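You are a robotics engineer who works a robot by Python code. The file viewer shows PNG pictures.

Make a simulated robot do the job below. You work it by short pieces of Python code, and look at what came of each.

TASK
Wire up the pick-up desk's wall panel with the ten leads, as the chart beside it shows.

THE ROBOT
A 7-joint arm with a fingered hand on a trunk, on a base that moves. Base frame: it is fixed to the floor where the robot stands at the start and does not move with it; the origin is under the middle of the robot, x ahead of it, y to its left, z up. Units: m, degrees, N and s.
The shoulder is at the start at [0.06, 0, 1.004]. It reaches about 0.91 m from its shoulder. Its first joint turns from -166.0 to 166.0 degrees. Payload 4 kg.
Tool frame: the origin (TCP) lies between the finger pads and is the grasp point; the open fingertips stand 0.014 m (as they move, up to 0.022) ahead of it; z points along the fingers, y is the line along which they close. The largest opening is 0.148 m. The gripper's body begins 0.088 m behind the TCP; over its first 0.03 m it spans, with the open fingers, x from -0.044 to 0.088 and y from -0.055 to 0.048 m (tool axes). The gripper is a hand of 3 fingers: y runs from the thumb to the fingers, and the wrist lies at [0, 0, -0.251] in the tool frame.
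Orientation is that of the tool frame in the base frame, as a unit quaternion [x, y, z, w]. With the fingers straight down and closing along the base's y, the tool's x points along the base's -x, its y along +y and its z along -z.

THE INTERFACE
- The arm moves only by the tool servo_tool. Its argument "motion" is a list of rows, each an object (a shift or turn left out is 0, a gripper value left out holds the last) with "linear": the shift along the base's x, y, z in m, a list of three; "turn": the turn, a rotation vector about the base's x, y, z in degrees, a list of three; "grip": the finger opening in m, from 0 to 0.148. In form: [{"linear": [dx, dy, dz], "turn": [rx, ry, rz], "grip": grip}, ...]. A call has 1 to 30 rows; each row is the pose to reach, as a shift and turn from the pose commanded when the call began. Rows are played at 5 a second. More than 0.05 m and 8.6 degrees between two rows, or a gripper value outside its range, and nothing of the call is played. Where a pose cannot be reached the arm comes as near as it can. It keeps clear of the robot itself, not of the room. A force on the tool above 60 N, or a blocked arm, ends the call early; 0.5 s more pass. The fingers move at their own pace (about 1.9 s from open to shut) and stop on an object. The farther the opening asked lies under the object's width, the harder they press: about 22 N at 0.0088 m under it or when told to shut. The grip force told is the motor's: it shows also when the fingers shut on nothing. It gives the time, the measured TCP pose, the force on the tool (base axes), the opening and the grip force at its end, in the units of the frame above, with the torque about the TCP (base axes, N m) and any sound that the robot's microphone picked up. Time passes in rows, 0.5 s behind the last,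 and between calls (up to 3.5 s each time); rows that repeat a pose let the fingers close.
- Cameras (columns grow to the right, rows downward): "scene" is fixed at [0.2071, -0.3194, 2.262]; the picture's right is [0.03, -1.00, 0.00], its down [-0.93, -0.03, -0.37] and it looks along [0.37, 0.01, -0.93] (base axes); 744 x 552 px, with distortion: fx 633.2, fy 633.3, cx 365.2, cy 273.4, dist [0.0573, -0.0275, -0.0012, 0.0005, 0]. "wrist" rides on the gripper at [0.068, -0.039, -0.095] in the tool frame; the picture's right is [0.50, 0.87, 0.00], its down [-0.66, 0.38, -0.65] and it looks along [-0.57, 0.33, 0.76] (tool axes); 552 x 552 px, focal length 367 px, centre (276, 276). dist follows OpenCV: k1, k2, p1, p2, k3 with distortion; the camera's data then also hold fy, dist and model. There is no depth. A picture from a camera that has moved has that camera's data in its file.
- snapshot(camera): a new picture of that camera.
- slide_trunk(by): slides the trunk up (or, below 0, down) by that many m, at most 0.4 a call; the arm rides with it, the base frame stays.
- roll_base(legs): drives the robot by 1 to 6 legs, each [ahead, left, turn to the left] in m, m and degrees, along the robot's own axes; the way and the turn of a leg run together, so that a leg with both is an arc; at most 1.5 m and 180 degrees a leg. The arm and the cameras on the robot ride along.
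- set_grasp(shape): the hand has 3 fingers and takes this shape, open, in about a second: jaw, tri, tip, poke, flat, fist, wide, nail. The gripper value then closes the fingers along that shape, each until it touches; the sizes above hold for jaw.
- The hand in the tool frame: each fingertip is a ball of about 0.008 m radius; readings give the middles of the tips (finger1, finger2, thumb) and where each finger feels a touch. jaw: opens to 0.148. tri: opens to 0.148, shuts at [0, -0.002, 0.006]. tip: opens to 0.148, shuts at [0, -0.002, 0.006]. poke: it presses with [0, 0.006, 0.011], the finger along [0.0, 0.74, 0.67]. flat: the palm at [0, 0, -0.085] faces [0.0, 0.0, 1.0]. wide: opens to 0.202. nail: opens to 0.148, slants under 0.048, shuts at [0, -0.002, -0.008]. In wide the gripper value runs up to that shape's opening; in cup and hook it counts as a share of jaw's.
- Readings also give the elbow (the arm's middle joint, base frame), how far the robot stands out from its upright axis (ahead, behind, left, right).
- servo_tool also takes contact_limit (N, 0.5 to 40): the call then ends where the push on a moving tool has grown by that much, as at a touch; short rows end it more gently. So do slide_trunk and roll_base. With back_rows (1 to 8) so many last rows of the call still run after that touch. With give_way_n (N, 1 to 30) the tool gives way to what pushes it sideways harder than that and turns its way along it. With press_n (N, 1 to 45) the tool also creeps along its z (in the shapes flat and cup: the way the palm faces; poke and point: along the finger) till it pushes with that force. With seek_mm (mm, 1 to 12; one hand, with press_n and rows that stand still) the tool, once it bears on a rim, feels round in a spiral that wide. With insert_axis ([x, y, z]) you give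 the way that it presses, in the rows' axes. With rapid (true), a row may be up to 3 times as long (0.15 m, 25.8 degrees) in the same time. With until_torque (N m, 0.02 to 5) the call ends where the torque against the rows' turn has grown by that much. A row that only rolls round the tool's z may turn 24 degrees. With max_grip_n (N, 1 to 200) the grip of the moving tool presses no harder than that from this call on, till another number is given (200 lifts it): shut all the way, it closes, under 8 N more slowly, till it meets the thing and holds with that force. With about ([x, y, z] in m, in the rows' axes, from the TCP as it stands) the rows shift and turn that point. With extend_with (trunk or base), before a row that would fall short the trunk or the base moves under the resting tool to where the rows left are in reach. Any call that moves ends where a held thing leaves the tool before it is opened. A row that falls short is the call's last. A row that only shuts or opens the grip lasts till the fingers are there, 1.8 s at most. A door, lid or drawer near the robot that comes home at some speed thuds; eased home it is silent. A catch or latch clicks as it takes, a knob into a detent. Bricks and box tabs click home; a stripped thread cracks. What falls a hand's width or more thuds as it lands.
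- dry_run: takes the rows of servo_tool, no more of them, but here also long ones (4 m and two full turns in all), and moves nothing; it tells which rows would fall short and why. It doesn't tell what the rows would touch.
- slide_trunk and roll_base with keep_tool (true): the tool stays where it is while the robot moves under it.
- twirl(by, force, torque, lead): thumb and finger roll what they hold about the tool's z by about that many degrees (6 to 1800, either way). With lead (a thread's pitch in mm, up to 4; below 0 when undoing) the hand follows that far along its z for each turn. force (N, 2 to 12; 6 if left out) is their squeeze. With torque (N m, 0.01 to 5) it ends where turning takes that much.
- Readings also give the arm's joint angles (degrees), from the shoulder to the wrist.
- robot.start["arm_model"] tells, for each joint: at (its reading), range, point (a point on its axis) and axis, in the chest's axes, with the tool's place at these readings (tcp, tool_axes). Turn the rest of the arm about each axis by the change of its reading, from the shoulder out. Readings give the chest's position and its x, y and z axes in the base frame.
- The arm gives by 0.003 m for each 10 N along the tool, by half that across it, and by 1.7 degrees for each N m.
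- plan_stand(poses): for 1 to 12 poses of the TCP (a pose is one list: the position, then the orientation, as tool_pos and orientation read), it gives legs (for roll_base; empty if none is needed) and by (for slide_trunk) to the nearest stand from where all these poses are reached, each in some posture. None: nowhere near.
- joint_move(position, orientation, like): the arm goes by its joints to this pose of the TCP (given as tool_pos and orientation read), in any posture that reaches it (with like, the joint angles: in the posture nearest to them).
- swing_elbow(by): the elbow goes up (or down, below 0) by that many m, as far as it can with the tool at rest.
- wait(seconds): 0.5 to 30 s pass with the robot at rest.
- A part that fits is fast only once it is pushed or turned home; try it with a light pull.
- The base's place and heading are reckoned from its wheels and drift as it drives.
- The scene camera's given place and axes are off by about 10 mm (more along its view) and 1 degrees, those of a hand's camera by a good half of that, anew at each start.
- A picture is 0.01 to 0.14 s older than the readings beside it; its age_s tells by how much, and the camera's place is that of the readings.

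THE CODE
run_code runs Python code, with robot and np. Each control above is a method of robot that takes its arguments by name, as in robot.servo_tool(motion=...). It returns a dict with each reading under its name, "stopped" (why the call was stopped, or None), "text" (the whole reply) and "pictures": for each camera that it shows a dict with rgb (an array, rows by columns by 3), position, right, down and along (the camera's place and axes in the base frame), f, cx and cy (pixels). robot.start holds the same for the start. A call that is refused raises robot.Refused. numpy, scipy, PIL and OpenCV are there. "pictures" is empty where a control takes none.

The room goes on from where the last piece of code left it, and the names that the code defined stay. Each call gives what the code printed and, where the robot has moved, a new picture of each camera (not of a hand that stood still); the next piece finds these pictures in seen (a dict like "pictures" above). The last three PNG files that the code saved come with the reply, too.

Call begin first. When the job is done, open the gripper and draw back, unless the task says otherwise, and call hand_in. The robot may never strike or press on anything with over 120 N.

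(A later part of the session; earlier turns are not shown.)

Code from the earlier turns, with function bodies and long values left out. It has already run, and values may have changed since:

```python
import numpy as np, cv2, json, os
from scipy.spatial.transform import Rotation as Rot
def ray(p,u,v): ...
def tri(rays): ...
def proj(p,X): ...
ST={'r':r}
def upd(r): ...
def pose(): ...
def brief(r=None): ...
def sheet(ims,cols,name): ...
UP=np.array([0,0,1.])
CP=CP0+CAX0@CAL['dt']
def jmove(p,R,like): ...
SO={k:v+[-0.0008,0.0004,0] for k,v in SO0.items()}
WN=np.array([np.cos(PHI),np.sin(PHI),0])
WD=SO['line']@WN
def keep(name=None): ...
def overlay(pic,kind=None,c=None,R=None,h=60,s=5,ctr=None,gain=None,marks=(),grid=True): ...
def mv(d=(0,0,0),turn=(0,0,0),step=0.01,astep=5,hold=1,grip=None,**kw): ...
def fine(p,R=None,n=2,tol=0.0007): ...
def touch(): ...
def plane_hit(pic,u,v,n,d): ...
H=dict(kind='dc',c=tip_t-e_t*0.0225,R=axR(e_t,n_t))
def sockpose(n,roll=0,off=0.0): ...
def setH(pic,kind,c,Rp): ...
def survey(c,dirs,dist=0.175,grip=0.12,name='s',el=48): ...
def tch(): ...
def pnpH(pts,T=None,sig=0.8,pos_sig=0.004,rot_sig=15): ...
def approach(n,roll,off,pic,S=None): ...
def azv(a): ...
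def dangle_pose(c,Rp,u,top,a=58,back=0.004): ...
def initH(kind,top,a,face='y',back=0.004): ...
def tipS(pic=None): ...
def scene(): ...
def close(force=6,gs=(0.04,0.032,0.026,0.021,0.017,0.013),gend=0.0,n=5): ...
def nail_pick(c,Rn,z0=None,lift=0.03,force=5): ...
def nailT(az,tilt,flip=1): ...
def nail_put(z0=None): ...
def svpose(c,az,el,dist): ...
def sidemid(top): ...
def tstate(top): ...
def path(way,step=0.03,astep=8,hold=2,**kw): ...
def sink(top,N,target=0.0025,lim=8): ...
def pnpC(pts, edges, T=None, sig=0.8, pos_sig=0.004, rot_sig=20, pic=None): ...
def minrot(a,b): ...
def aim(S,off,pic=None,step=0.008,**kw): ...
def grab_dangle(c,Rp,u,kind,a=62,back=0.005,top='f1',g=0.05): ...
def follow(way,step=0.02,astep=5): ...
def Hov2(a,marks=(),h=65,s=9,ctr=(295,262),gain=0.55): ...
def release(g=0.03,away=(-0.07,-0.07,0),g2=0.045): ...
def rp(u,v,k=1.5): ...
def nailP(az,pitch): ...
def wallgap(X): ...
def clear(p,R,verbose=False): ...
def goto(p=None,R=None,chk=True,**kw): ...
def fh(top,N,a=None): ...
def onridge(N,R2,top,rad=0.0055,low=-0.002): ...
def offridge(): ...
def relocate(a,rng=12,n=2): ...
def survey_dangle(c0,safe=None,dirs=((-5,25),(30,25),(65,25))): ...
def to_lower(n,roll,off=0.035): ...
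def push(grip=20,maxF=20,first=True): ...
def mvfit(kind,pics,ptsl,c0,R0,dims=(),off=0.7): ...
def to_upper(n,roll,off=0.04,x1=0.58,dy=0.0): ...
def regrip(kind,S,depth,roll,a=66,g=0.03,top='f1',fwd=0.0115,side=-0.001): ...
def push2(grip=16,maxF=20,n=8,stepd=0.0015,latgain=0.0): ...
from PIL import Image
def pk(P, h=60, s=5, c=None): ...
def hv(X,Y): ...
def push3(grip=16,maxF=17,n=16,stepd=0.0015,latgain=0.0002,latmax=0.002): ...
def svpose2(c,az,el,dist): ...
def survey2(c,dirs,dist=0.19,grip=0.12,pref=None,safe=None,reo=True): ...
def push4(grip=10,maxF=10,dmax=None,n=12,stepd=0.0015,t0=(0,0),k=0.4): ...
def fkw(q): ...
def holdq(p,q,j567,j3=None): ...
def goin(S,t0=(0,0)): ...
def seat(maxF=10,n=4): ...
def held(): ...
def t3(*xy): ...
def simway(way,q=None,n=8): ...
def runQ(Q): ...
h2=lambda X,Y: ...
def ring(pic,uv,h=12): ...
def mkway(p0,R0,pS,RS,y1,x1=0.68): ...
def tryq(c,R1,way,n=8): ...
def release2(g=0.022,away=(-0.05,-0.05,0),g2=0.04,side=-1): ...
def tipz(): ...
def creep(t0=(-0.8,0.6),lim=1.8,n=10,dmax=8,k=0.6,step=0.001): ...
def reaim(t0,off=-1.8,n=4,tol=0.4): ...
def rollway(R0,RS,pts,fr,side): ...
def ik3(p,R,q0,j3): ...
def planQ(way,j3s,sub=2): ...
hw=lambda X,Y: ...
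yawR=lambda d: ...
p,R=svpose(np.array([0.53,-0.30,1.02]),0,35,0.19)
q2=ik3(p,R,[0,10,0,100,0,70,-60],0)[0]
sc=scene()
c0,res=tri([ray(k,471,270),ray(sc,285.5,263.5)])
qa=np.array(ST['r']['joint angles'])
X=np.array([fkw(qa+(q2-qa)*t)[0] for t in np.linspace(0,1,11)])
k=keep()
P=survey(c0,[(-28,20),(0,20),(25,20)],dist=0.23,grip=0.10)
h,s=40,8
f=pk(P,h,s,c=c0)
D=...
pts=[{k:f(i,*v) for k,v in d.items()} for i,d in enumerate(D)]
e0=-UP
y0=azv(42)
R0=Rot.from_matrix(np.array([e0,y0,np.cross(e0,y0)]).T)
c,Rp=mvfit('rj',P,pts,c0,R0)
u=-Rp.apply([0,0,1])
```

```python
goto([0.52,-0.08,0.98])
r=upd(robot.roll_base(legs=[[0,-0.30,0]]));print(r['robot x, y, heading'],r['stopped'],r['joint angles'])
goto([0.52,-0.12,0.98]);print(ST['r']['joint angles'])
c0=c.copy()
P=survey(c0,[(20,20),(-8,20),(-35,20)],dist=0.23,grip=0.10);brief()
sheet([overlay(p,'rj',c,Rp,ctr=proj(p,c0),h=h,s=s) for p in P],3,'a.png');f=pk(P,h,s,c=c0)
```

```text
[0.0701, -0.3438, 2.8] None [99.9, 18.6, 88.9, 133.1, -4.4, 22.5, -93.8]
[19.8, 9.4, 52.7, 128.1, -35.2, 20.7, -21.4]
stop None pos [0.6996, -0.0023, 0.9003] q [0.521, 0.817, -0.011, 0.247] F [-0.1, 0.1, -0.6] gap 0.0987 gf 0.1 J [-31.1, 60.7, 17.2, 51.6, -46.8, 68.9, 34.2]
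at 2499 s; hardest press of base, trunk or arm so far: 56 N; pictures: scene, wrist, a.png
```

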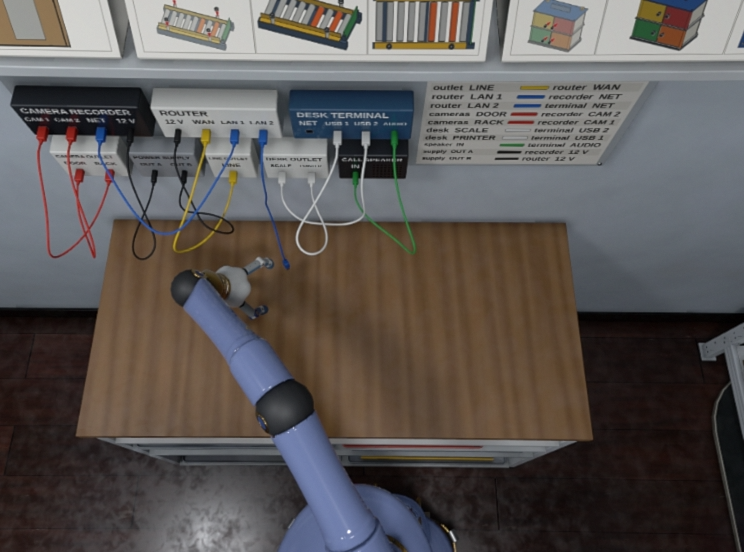

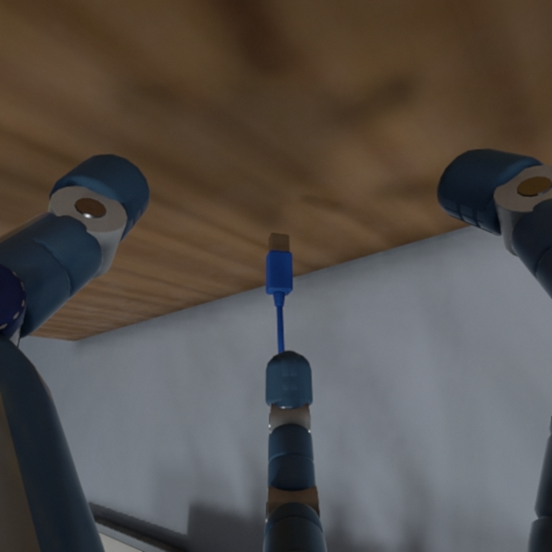

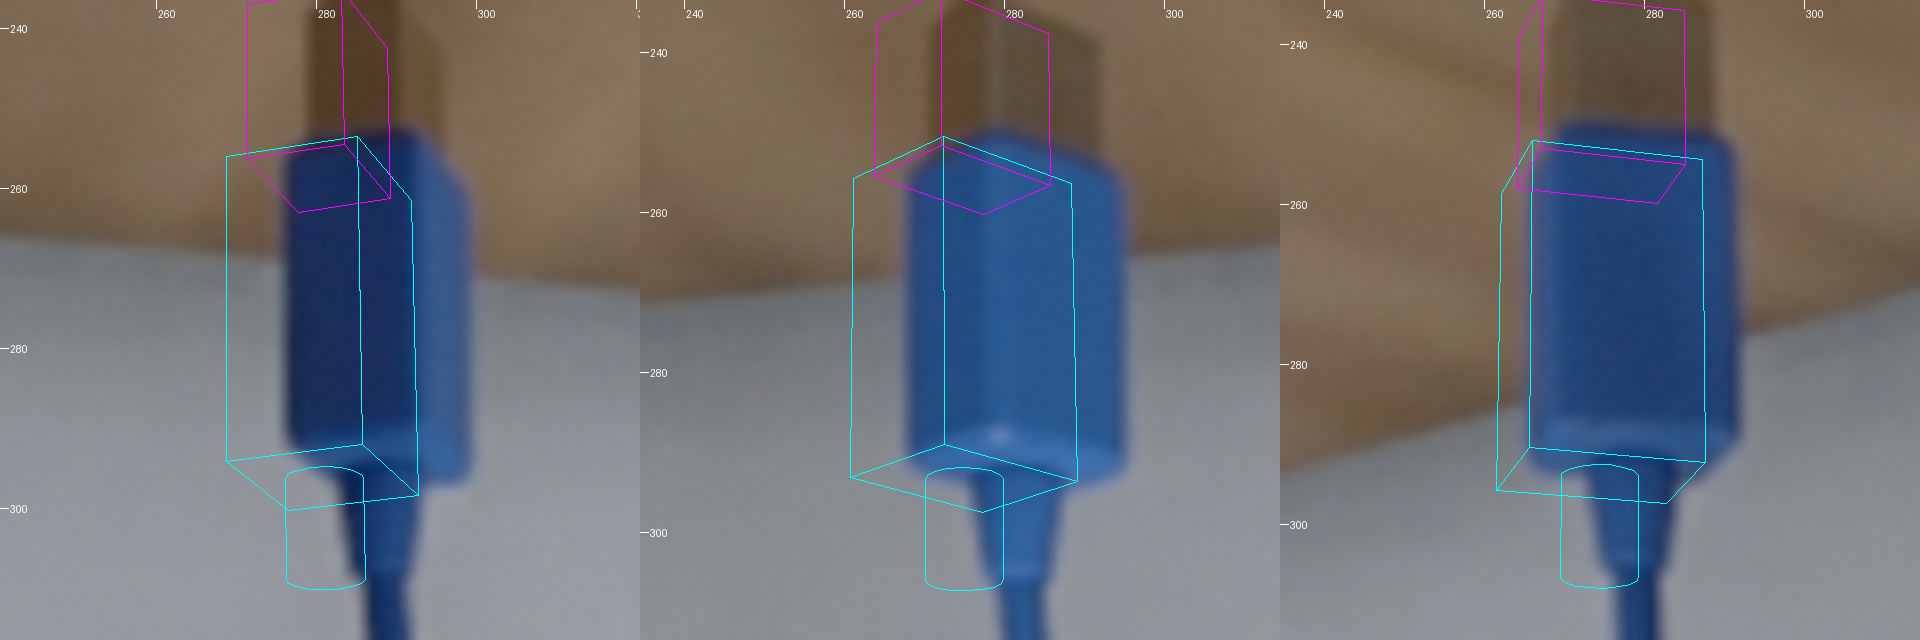

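```python
D=[{'f--':(412,131),'f+-':(468,195),'f-+':(287,150),'r--':(416,432),'r+-':(472,478),'r-+':(287,447)},
{'f--':(997,130),'f+-':(1124,177),'f-+':(910,175),'r--':(999,433),'r+-':(1127,462),'r-+':(908,463)},
{'f--':(1563,123),'f+-':(1735,145),'f-+':(1530,175),'r--':(1560,425),'r+-':(1738,438),'r-+':(1530,465)}]
pts=[{k:f(i,*v) for k,v in d.items()} for i,d in enumerate(D)]
c,Rp=mvfit('rj',P,pts,c,Rp)
u=-Rp.apply([0,0,1]);ug=Rot.from_rotvec([0,0,np.radians(8)]).apply(u)
pg,Rg=dangle_pose(c,Rp,ug,'th',a=57,back=0.005)
initH('rj','th',57,face='z');pS,RS=sockpose('tnet',0,0.035)
print('wrist',(pg+Rg.apply([0,0,-0.251])).round(3))
for j3 in (-20,0,20,40):
    qa,ea=ik3(pg,Rg,[-25,55,0,60,-60,70,100],j3);qb,eb=ik3(pS,RS,[0,22,0,63,0,41,-170],j3)
    print(j3,qa.round(0),round(ea,1),fkw(qa)[2][3].round(2),qb.round(0),round(eb,1))
simway([(pg+ug*0.08+[0,0,0.02],Rg),(pg,Rg)])
```

```text
c [ 0.7785 -0.0616  0.8603] e [ 0.014  0.004 -1.   ] az 15.0 y [0.752 0.659 0.013] rms 0.44 max 1.2 {}
wrist [0.67  0.029 1.079]
-20 [-37.  74. -20.  32. -14.  67.  81.] 0.0 [ 0.39 -0.14  1.13] [ -29.   28.  -20.   56.   -3.   41. -166.] 0.0
0 [-32.  73.   0.  32. -35.  69.  87.] 0.0 [ 0.41 -0.15  1.13] [ -18.   27.    0.   56.  -19.   42. -158.] 0.0
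20 [-27.  74.  20.  32. -54.  73.  91.] 0.0 [ 0.42 -0.17  1.13] [  -6.   28.   20.   56.  -34.   45. -151.] 0.0
40 [-22.  77.  40.  32. -74.  77.  93.] 0.0 [ 0.43 -0.18  1.12] [   4.   31.   40.   56.  -49.   49. -145.] 0.0
[ 0.716 -0.008  0.889] [-37.  66.   6.  44. -41.  70.  97.] err 0.0001 min|J6| 68 clear 0.109
[ 0.776 -0.06   0.869] [-30.  73.   6.  32. -41.  70.  88.] err 0.0001 min|J6| 69 clear 0.09
at 2499 s; hardest press of base, trunk or arm so far: 56 N; pictures: none, as the robot has not moved
```

```python
goto(pg+ug*0.07+[0,0,0.005],Rg,grip=0.05,max_grip_n=200);goto(pg+ug*0.03,Rg,step=0.01);fine(pg+ug*0.004,Rg);a=keep();brief()
setH(a,'rj',c,Rp);print(H['c'],H['R'].as_matrix().round(2))
Hov2(a,h=90,s=6).save('a.png')
```

```text
stop None pos [0.7737, -0.0567, 0.8691] q [0.872, 0.398, 0.126, 0.258] F [-0.4, -0.1, -0.7] gap 0.0504 gf 0.1 J [-30.4, 72.6, 6.8, 33.3, -41.5, 69.5, 88.9]
[-0.0002  0.0006  0.011 ] [[-0.    0.99 -0.14]
 [-0.54  0.12  0.83]
 [ 0.84  0.08  0.54]]
at 2504 s; hardest press of base, trunk or arm so far: 56 N; pictures: scene, wrist, a.png
```

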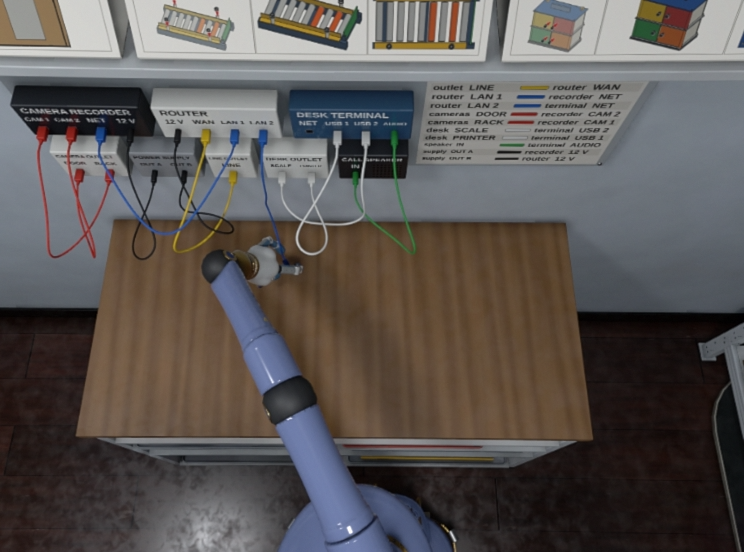

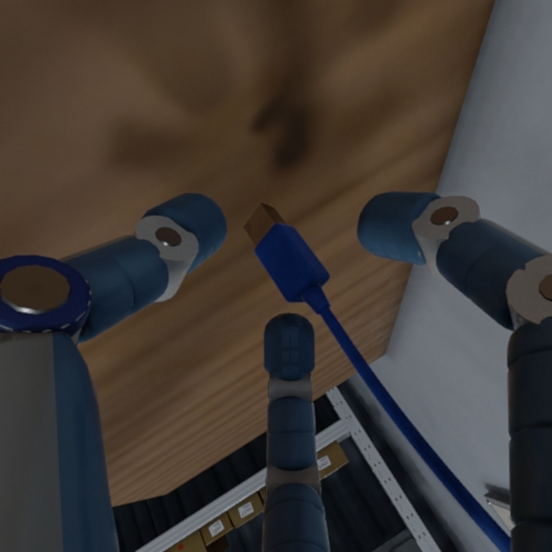

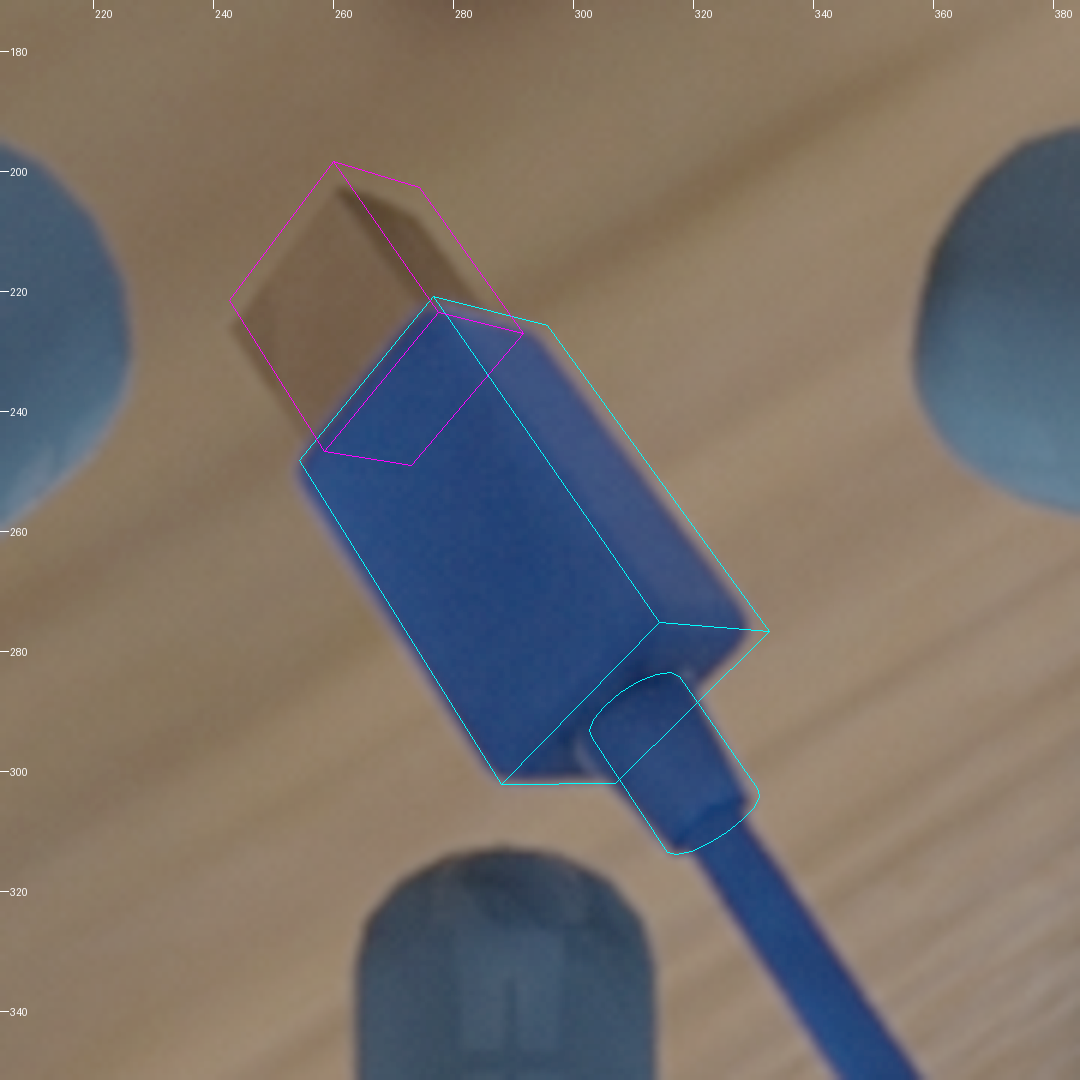

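```python
e=Rp.apply([1,0,0]);mv(ug*0.001+e*0.0005,step=0.003,grip=0.04,hold=2)
close(7)
a=keep();setH(a,'rj',c,Rp)
print([(H['R'].inv().apply(t-H['c'])*1000).round(1).tolist() for t in tch()])
Hov2(a,ctr=(295,262)).save('a.png')
```

```text
tips [[0.0129, 0.0046, 0.0037], [-0.0152, 0.0064, 0.0053], [-0.0001, -0.0123, 0.0034]] touch [[0.0076, 0.006, 0.0032], [-0.0081, 0.0059, 0.0041], [0.0003, -0.0055, 0.0059]] gap 0.0186 gf 7.4 F [-0.1, 0.6, -0.1] [-0.08, 0.0, 0.04] stop None
[[-10.0, 6.8, -2.2], [-9.2, -8.7, 0.4], [-1.5, -1.5, -9.3]]
at 2509 s; hardest press of base, trunk or arm so far: 56 N; pictures: scene, wrist, a.png
```

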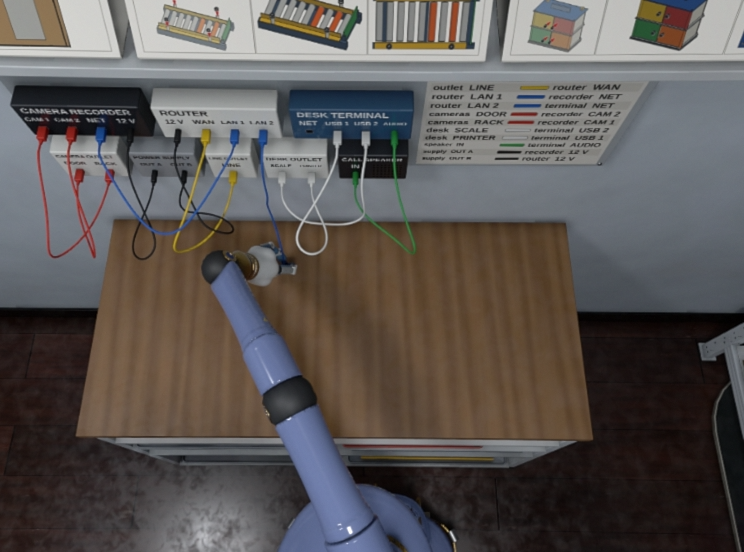

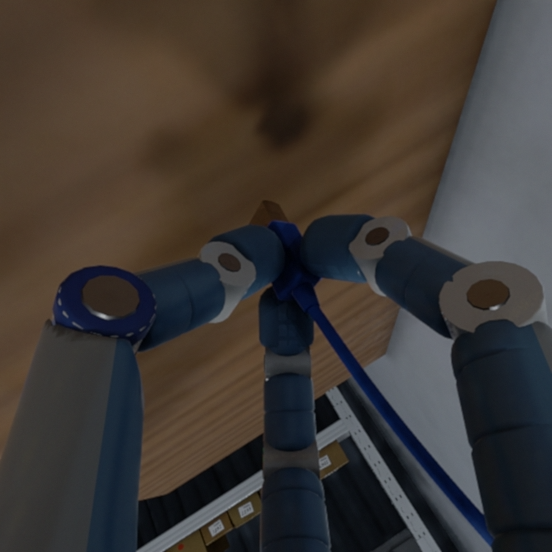

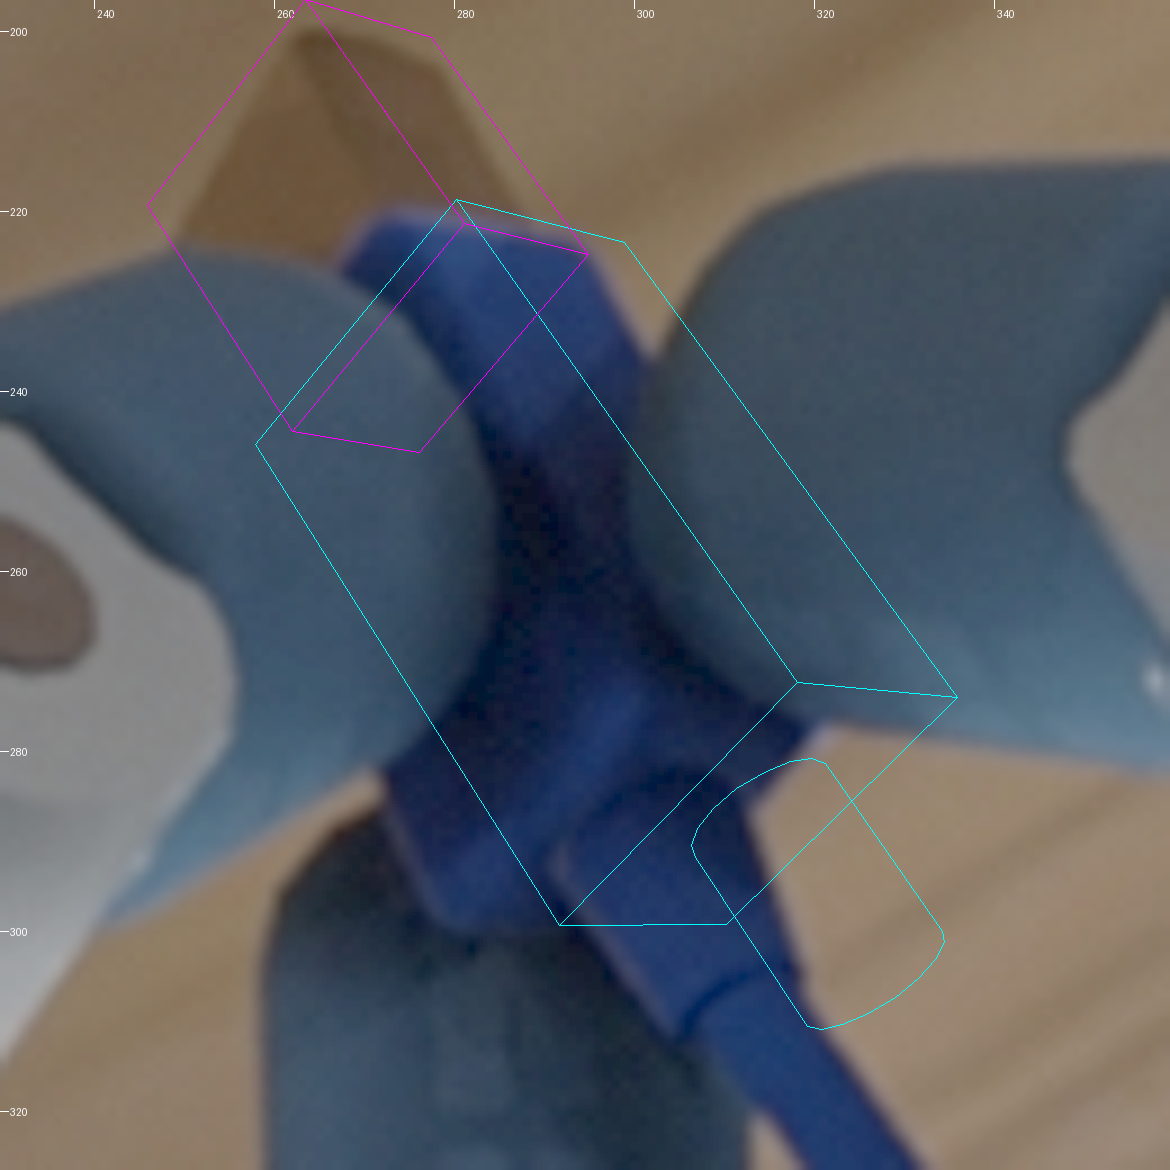

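```python
pnpH({'n+-':hv(297,35),'n++':hv(440,65),'n--':hv(172,240),'f+-':hv(385,208),'f++':hv(585,252),'r+-':hv(635,700),'r--':hv(445,928),'r++':hv(830,735),'boot':hv(742,1012)})
Hov2(a).save('a.png')
p0,R0=pose();pS,RS=sockpose('tnet',180,0.04);print(pS,RS.apply([0,0,1]))
way=rollway(R0,RS,[(0.67,-0.06,0.91),(0.59,-0.06,1.06),(0.58,-0.08,1.25),(0.63,-0.12,1.37),(0.75,-0.15,1.36),pS,pS+WN*0.055],[0.1,0.3,0.55,0.82,1,1,1],-1)
Q=planQ(way,[5,5,8,12,20,20,20])
for p,R in way: print((p+R.apply([0,0,-0.251])).round(2),(p+R.apply(CP)).round(2),(R*H['R']).apply([1,0,0]).round(2))
```

```text
dx [-0.8 -3.  -1.6 -8.6 -7.5  2.2] sd [0.3 0.2 0.4 1.1 0.5 0.4] res [-0.1 -0.1  0.8  0.3 -0.6 -0.4  0.1  1.2  0.1  0.1  0.1  0.6 -0.1  0.2  1.9 -2.2 -0.9 -0.4  1.  -0.1 -1. ]
c [-0.0003 -0.0014  0.0107] e [ 0.028  -0.4279  0.9034] y [ 0.9996  0.0067 -0.0278] contacts [array([-9.7,  8.1,  3.6]), array([-9.3, -7.6,  3.8]), array([-2.5,  0.7, -5.7])]
[ 0.8014 -0.15    1.2841] [ 0.8966  0.1142 -0.4279]
total turn -211.17036990916847
[ 0.721 -0.059  0.89 ] [-34.  61.   6.  56. -46.  67.  91.] 0.0 elbow [ 0.38 -0.16  1.2 ]
[ 0.67 -0.06  0.91] [-38.  53.   5.  69. -50.  68.  90.] 0.0 elbow [ 0.35 -0.15  1.24]
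[ 0.63  -0.06   0.985] [-43.  45.   5.  75. -54.  77.  75.] 0.0 elbow [ 0.31 -0.15  1.28]
[ 0.59 -0.06  1.06] [-49.  36.   5.  82. -60.  84.  59.] 0.0 elbow [ 0.27 -0.16  1.32]
[ 0.585 -0.07   1.155] [-49.  27.   6.  86. -69.  87.  32.] 0.0 elbow [ 0.24 -0.19  1.35]
[ 0.58 -0.08  1.25] [-49.  16.   8.  90. -76.  84.   2.] 0.0 elbow [ 0.21 -0.24  1.38]
[ 0.605 -0.1    1.31 ] [-41.   6.  10.  94. -79.  69. -30.] 0.0 elbow [ 0.18 -0.29  1.4 ]
[ 0.63 -0.12  1.37] [-29.  -0.  12.  90. -68.  51. -73.] 0.0 elbow [ 0.16 -0.32  1.4 ]
[ 0.69  -0.135  1.365] [ -15.    4.   16.   83.  -54.   39. -107.] 0.0 elbow [ 0.19 -0.32  1.4 ]
[ 0.75 -0.15  1.36] [  -5.   14.   20.   69.  -33.   38. -148.] 0.0 elbow [ 0.24 -0.32  1.39]
[ 0.776 -0.15   1.322] [  -4.   17.   20.   71.  -37.   33. -144.] 0.0 elbow [ 0.26 -0.31  1.38]
[ 0.801 -0.15   1.284] [  -4.   21.   20.   73.  -43.   29. -140.] 0.0 elbow [ 0.28 -0.31  1.37]
[ 0.829 -0.147  1.284] [  -5.   26.   20.   64.  -41.   31. -143.] 0.0 elbow [ 0.31 -0.31  1.35]
[ 0.856 -0.145  1.284] [  -6.   33.   20.   55.  -39.   34. -148.] 0.0 elbow [ 0.34 -0.3   1.33]
[0.56 0.06 1.1 ] [0.63 0.05 0.93] [ 0.1  -0.3  -0.95]
[0.44 0.09 1.19] [0.5  0.02 1.04] [ 0.2  -0.71 -0.68]
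[0.37 0.04 1.33] [ 0.46 -0.08  1.22] [ 0.57 -0.8  -0.2 ]
[ 0.39 -0.1   1.44] [ 0.54 -0.19  1.4 ] [ 0.94 -0.34  0.08]
[ 0.52 -0.18  1.47] [ 0.7  -0.22  1.44] [ 1.   0.1 -0. ]
[ 0.58 -0.18  1.39] [ 0.75 -0.22  1.36] [ 1.   0.1 -0. ]
[ 0.63 -0.17  1.39] [ 0.8  -0.22  1.36] [ 1.   0.1 -0. ]
at 2509 s; hardest press of base, trunk or arm so far: 56 N; pictures: a.png
```

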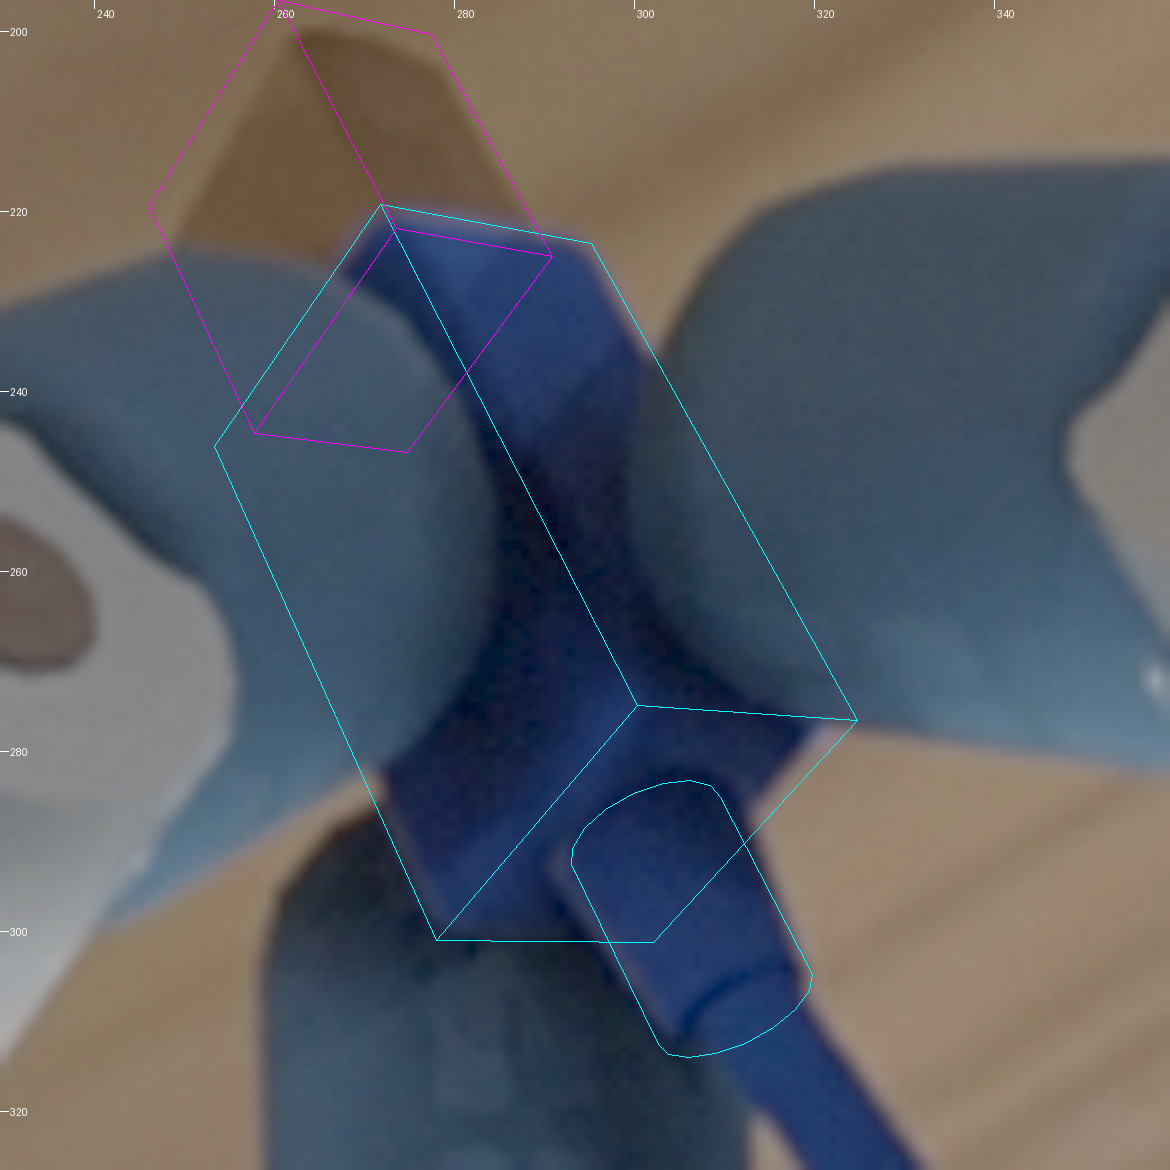

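```python
print(runQ(Q[:7]))
Image.fromarray(scene()['rgb'][60:400,100:440]).resize((1020,1020),Image.BICUBIC).save('a.png')
```

```text
[-34.3, 60.6, 4.4, 55.5, -45.0, 66.2, 90.7] None [[7.2, 3.8, 3.6], [-7.9, 5.7, 3.7], [0.3, -6.1, 5.6]] [-0.4  0.5 -0.1]
[-37.9, 52.9, 5.2, 69.3, -50.0, 67.4, 90.6] None [[7.4, 4.8, 3.9], [-7.7, 5.4, 3.6], [-0.2, -6.1, 6.2]] [-0.2 -0.1 -0.7]
[-43.0, 44.8, 5.3, 75.3, -54.4, 76.7, 75.1] None [[7.1, 5.0, 3.8], [-8.0, 6.0, 3.7], [0.4, -6.2, 5.8]] [ 0.3 -0.2 -0.6]
[-47.9, 36.4, 5.9, 81.9, -59.9, 84.1, 58.4] None [[6.8, 4.2, 4.1], [-7.9, 5.8, 3.5], [0.8, -5.8, 5.4]] [ 0.3  0.1 -0.1]
[-49.6, 27.4, 6.3, 85.8, -68.6, 87.4, 31.5] None [[6.4, 5.2, 4.6], [-7.6, 6.3, 3.9], [-0.4, -5.2, 5.6]] [ 0.  -0.7  0.5]
[-49.0, 16.3, 7.6, 89.8, -75.7, 84.1, 1.5] None [[7.2, 5.9, 3.7], [-8.3, 6.2, 4.2], [-0.3, -6.6, 5.7]] [-0.2  0.7 -0.5]
[-43.7, 6.4, 6.9, 94.2, -79.3, 69.0, -30.3] None [[7.3, 5.0, 3.7], [-8.2, 6.3, 4.5], [-0.5, -6.9, 5.6]] [-0.7  0.2 -0.6]
True
at 2516 s; hardest press of base, trunk or arm so far: 56 N; pictures: scene, wrist, a.png
```

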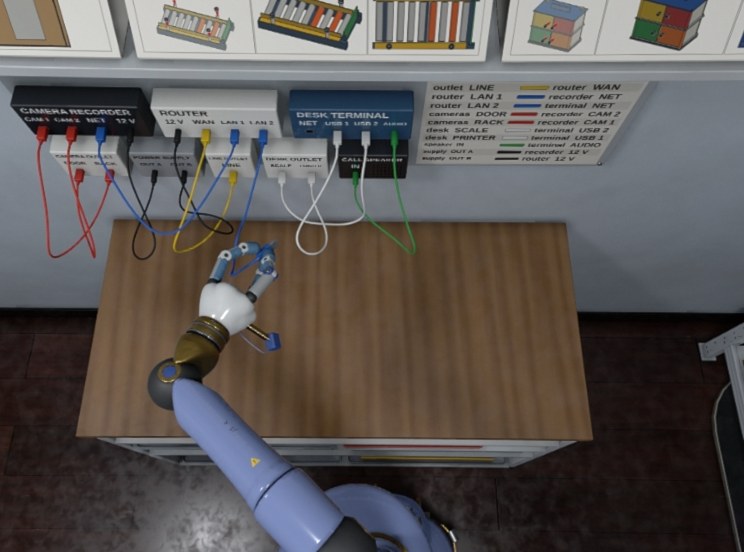

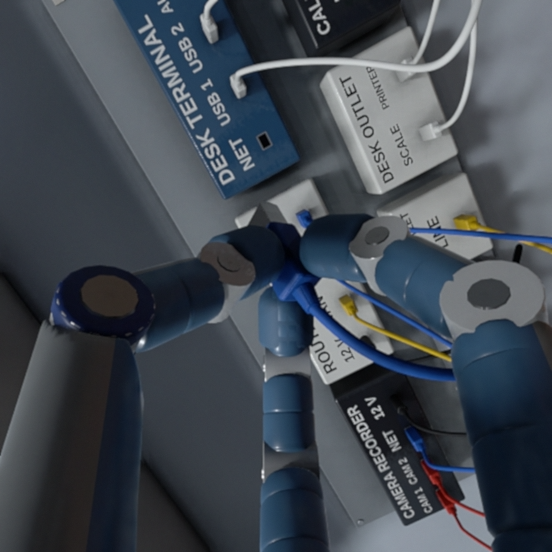

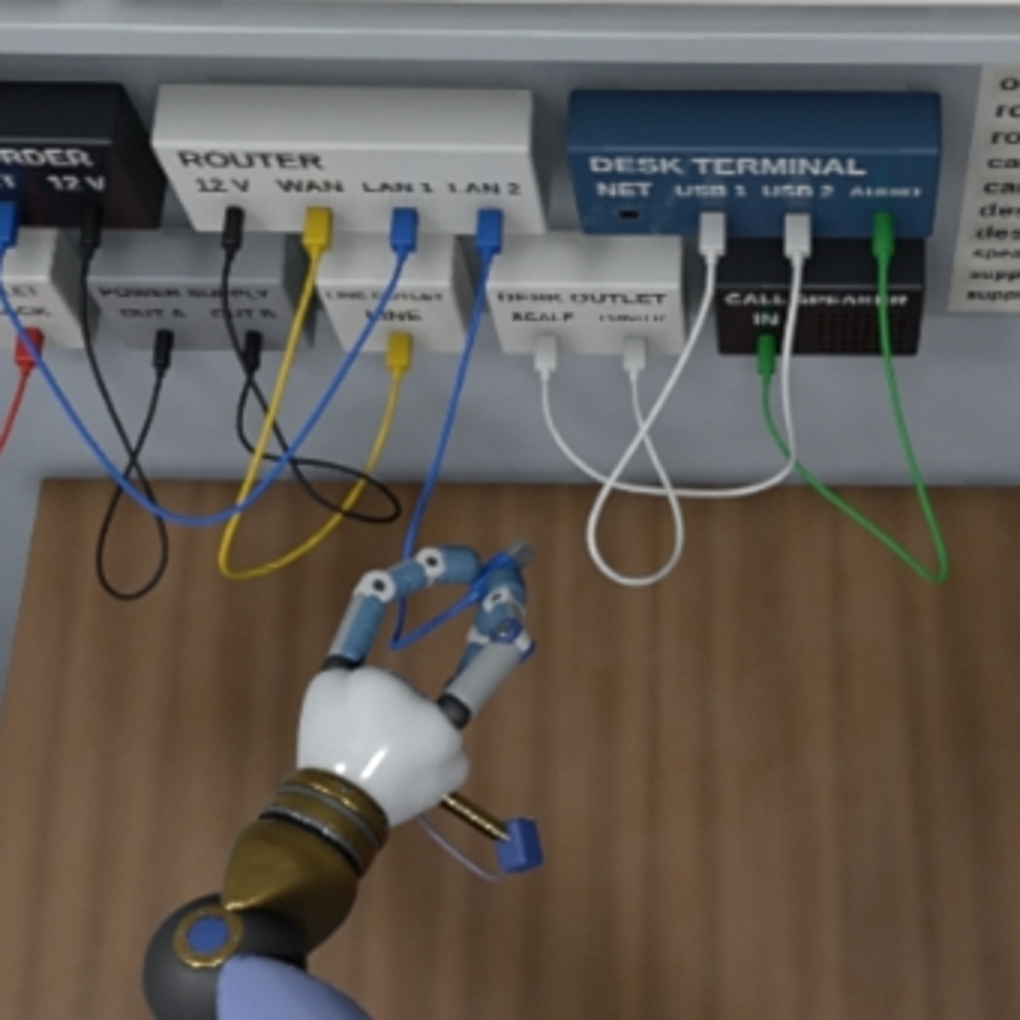

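```python
print(runQ(Q[7:11]))
a=keep();relocate(a,12)
pS,RS=sockpose('tnet',180,0.035);follow([(pS,RS)],step=0.012)
a=keep();relocate(a,12);print(ST['r']['joint angles'])
Hov2(a,marks=[SO['tnet']],ctr=(285,255)).save('a.png')
uv=proj(a,SO['tnet']);overlay(a,ctr=uv,h=50,s=10,marks=[SO['tnet']],gain=0.6).save('b.png');print(uv)
```

```text
[-37.2, -0.1, 3.8, 89.8, -68.4, 51.7, -73.6] None [[6.6, 4.4, 4.4], [-8.5, 6.1, 4.2], [-0.1, -5.0, 5.8]] [-0.2  0.4 -0.6]
[-18.8, 4.1, 11.3, 83.3, -52.9, 38.0, -107.3] None [[6.9, 4.9, 3.4], [-8.0, 5.9, 4.2], [-0.4, -4.9, 6.0]] [-0.7  1.1 -0.1]
[-4.3, 13.7, 20.7, 68.9, -33.1, 38.4, -148.2] None [[6.6, 5.2, 4.3], [-7.9, 6.3, 4.2], [0.0, -4.9, 6.0]] [ 0.3  0.4 -0.3]
[-5.0, 16.8, 18.9, 71.5, -36.5, 33.0, -144.6] None [[7.0, 5.0, 4.4], [-8.8, 5.6, 4.2], [0.2, -5.5, 6.4]] [0.2 0.1 0.6]
True
locate n,t,z [-0.48  4.75 -0.82  0.65] ncc 0.71 px 14913
locate n,t,z [-0.72  0.02 -0.05 -0.01] ncc 0.71 px 15200
[[5.8, 5.2, 3.7], [-8.5, 6.1, 4.0], [-0.3, -4.3, 6.1]] 7.1 0.0192 [ 0.3  0.3 -0.7]
locate n,t,z [ 0.31  0.77 -0.18 -0.11] ncc 0.66 px 13766
weak
[-6.1, 21.9, 17.0, 70.9, -39.7, 28.6, -141.9]
[234.5786 155.6819]
at 2523 s; hardest press of base, trunk or arm so far: 56 N; pictures: scene, wrist, a.png, b.png
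```

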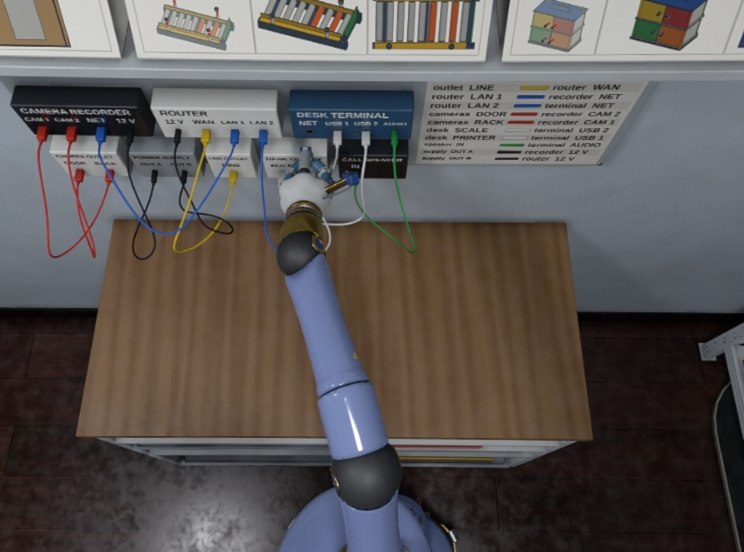

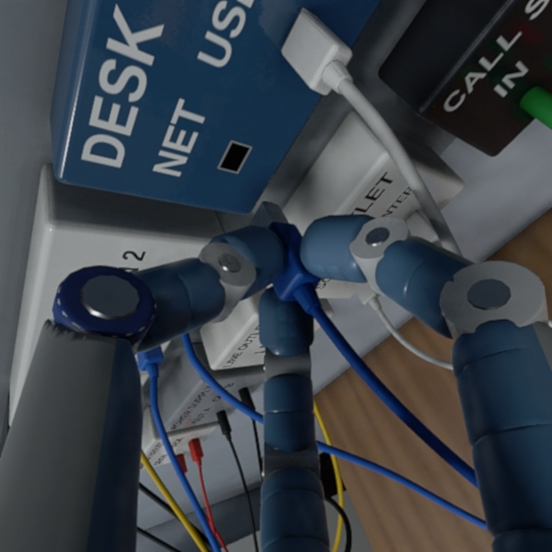

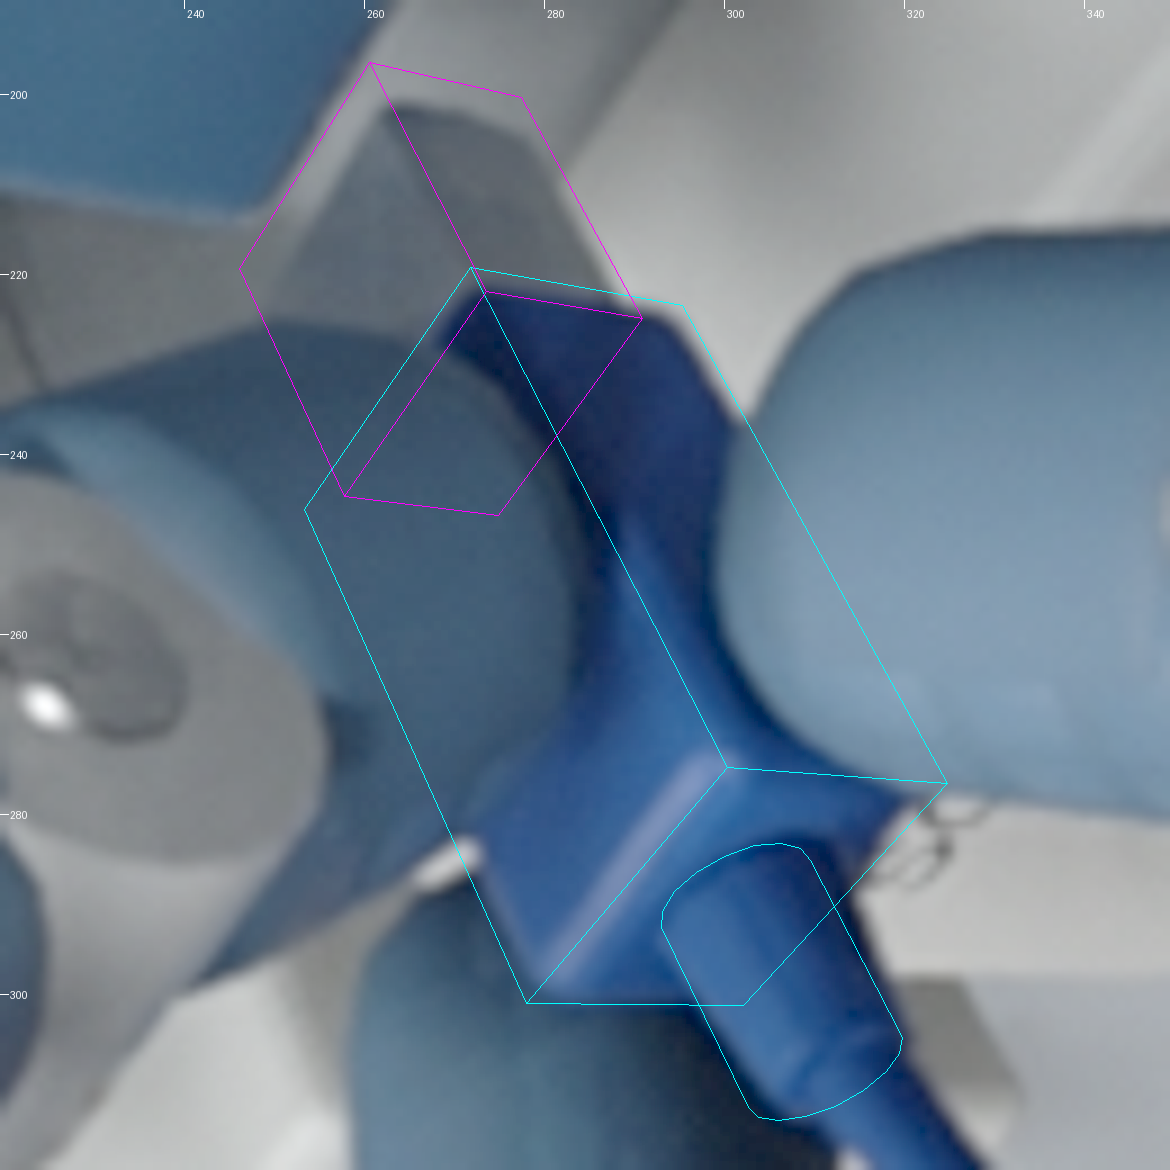

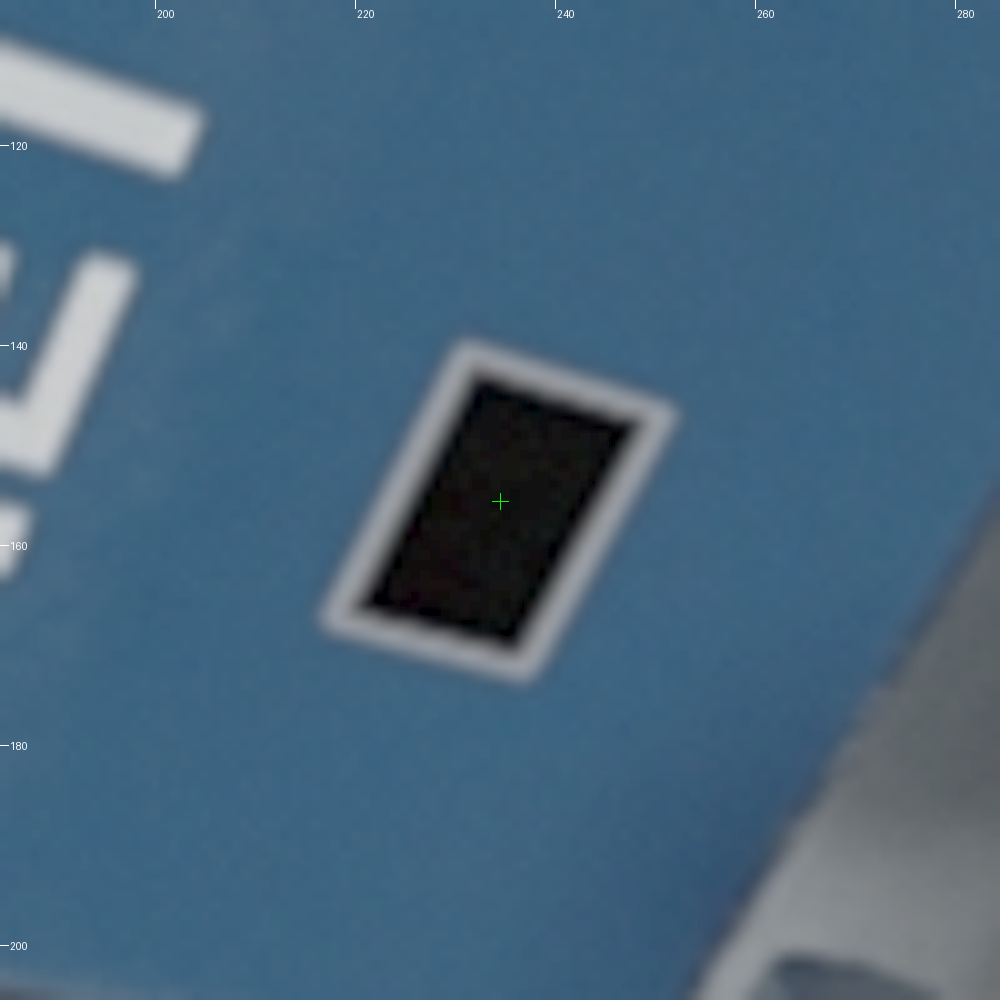

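```python
hw=lambda X,Y:np.array([X/9+219.5,Y/9+189.5])
pnpH({'n+-':hw(385,110),'n++':hw(528,145),'f+-':hw(478,290),'f++':hw(672,322),'r+-':hw(718,762),'r--':hw(535,992),'r++':hw(915,795),'boot':hw(838,1078)})
cs=[plane_hit(a,X/10+185-0.5,Y/10+106-0.5,WN,WD) for X,Y in ((463,338),(682,408),(530,686),(317,624))];S=np.mean(cs,0);print((S-SO['tnet'])*1000,[round(np.linalg.norm(cs[i]-cs[i-1])*1000,1) for i in range(4)]);ST['S']=S
approach('tnet',180,0.008,a,S);a=keep();print(tipS(a));touch()
Hov2(a,marks=[S],ctr=(280,240)).save('a.png')
```

```text
dx [-1.1  0.6  1.2  0.3  0.2 -0.3] sd [0.3 0.2 0.4 1.4 0.6 0.5] res [-0.   0.2  0.5 -0.2 -0.5  0.1 -0.2  0.6  0.9  1.2  0.   0.2  1.9 -1.4 -2.  -0.9 -0.5 -1.6 -1.1]
c [-0.0014 -0.0008  0.0119] e [ 0.0233 -0.4316  0.9018] y [ 0.9997  0.0095 -0.0213] contacts [array([-9.8,  7.4,  1.9]), array([-10.2,  -6.9,   2.8]), array([-3.7,  1.2, -5.6])]
[-0.0834  0.7762 -0.2822] [np.float64(14.6), np.float64(10.9), np.float64(15.0), np.float64(11.1)]
move [24.6  1.4  1.4] [-0.5  0.  -0.1]
[-8.0819 -1.1255  0.1953]
tips [[0.013, 0.0046, 0.004], [-0.0139, 0.0063, 0.0042], [-0.0001, -0.0123, 0.0034]] touch [[0.0067, 0.0055, 0.0037], [-0.0079, 0.0057, 0.0042], [0.0002, -0.0046, 0.0065]] gap 0.0193 gf 7.1 F [0.2, -0.3, -0.1] [0.49, -0.1, -0.04] stop None
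at 2525 s; hardest press of base, trunk or arm so far: 56 N; pictures: scene, wrist, a.png
```

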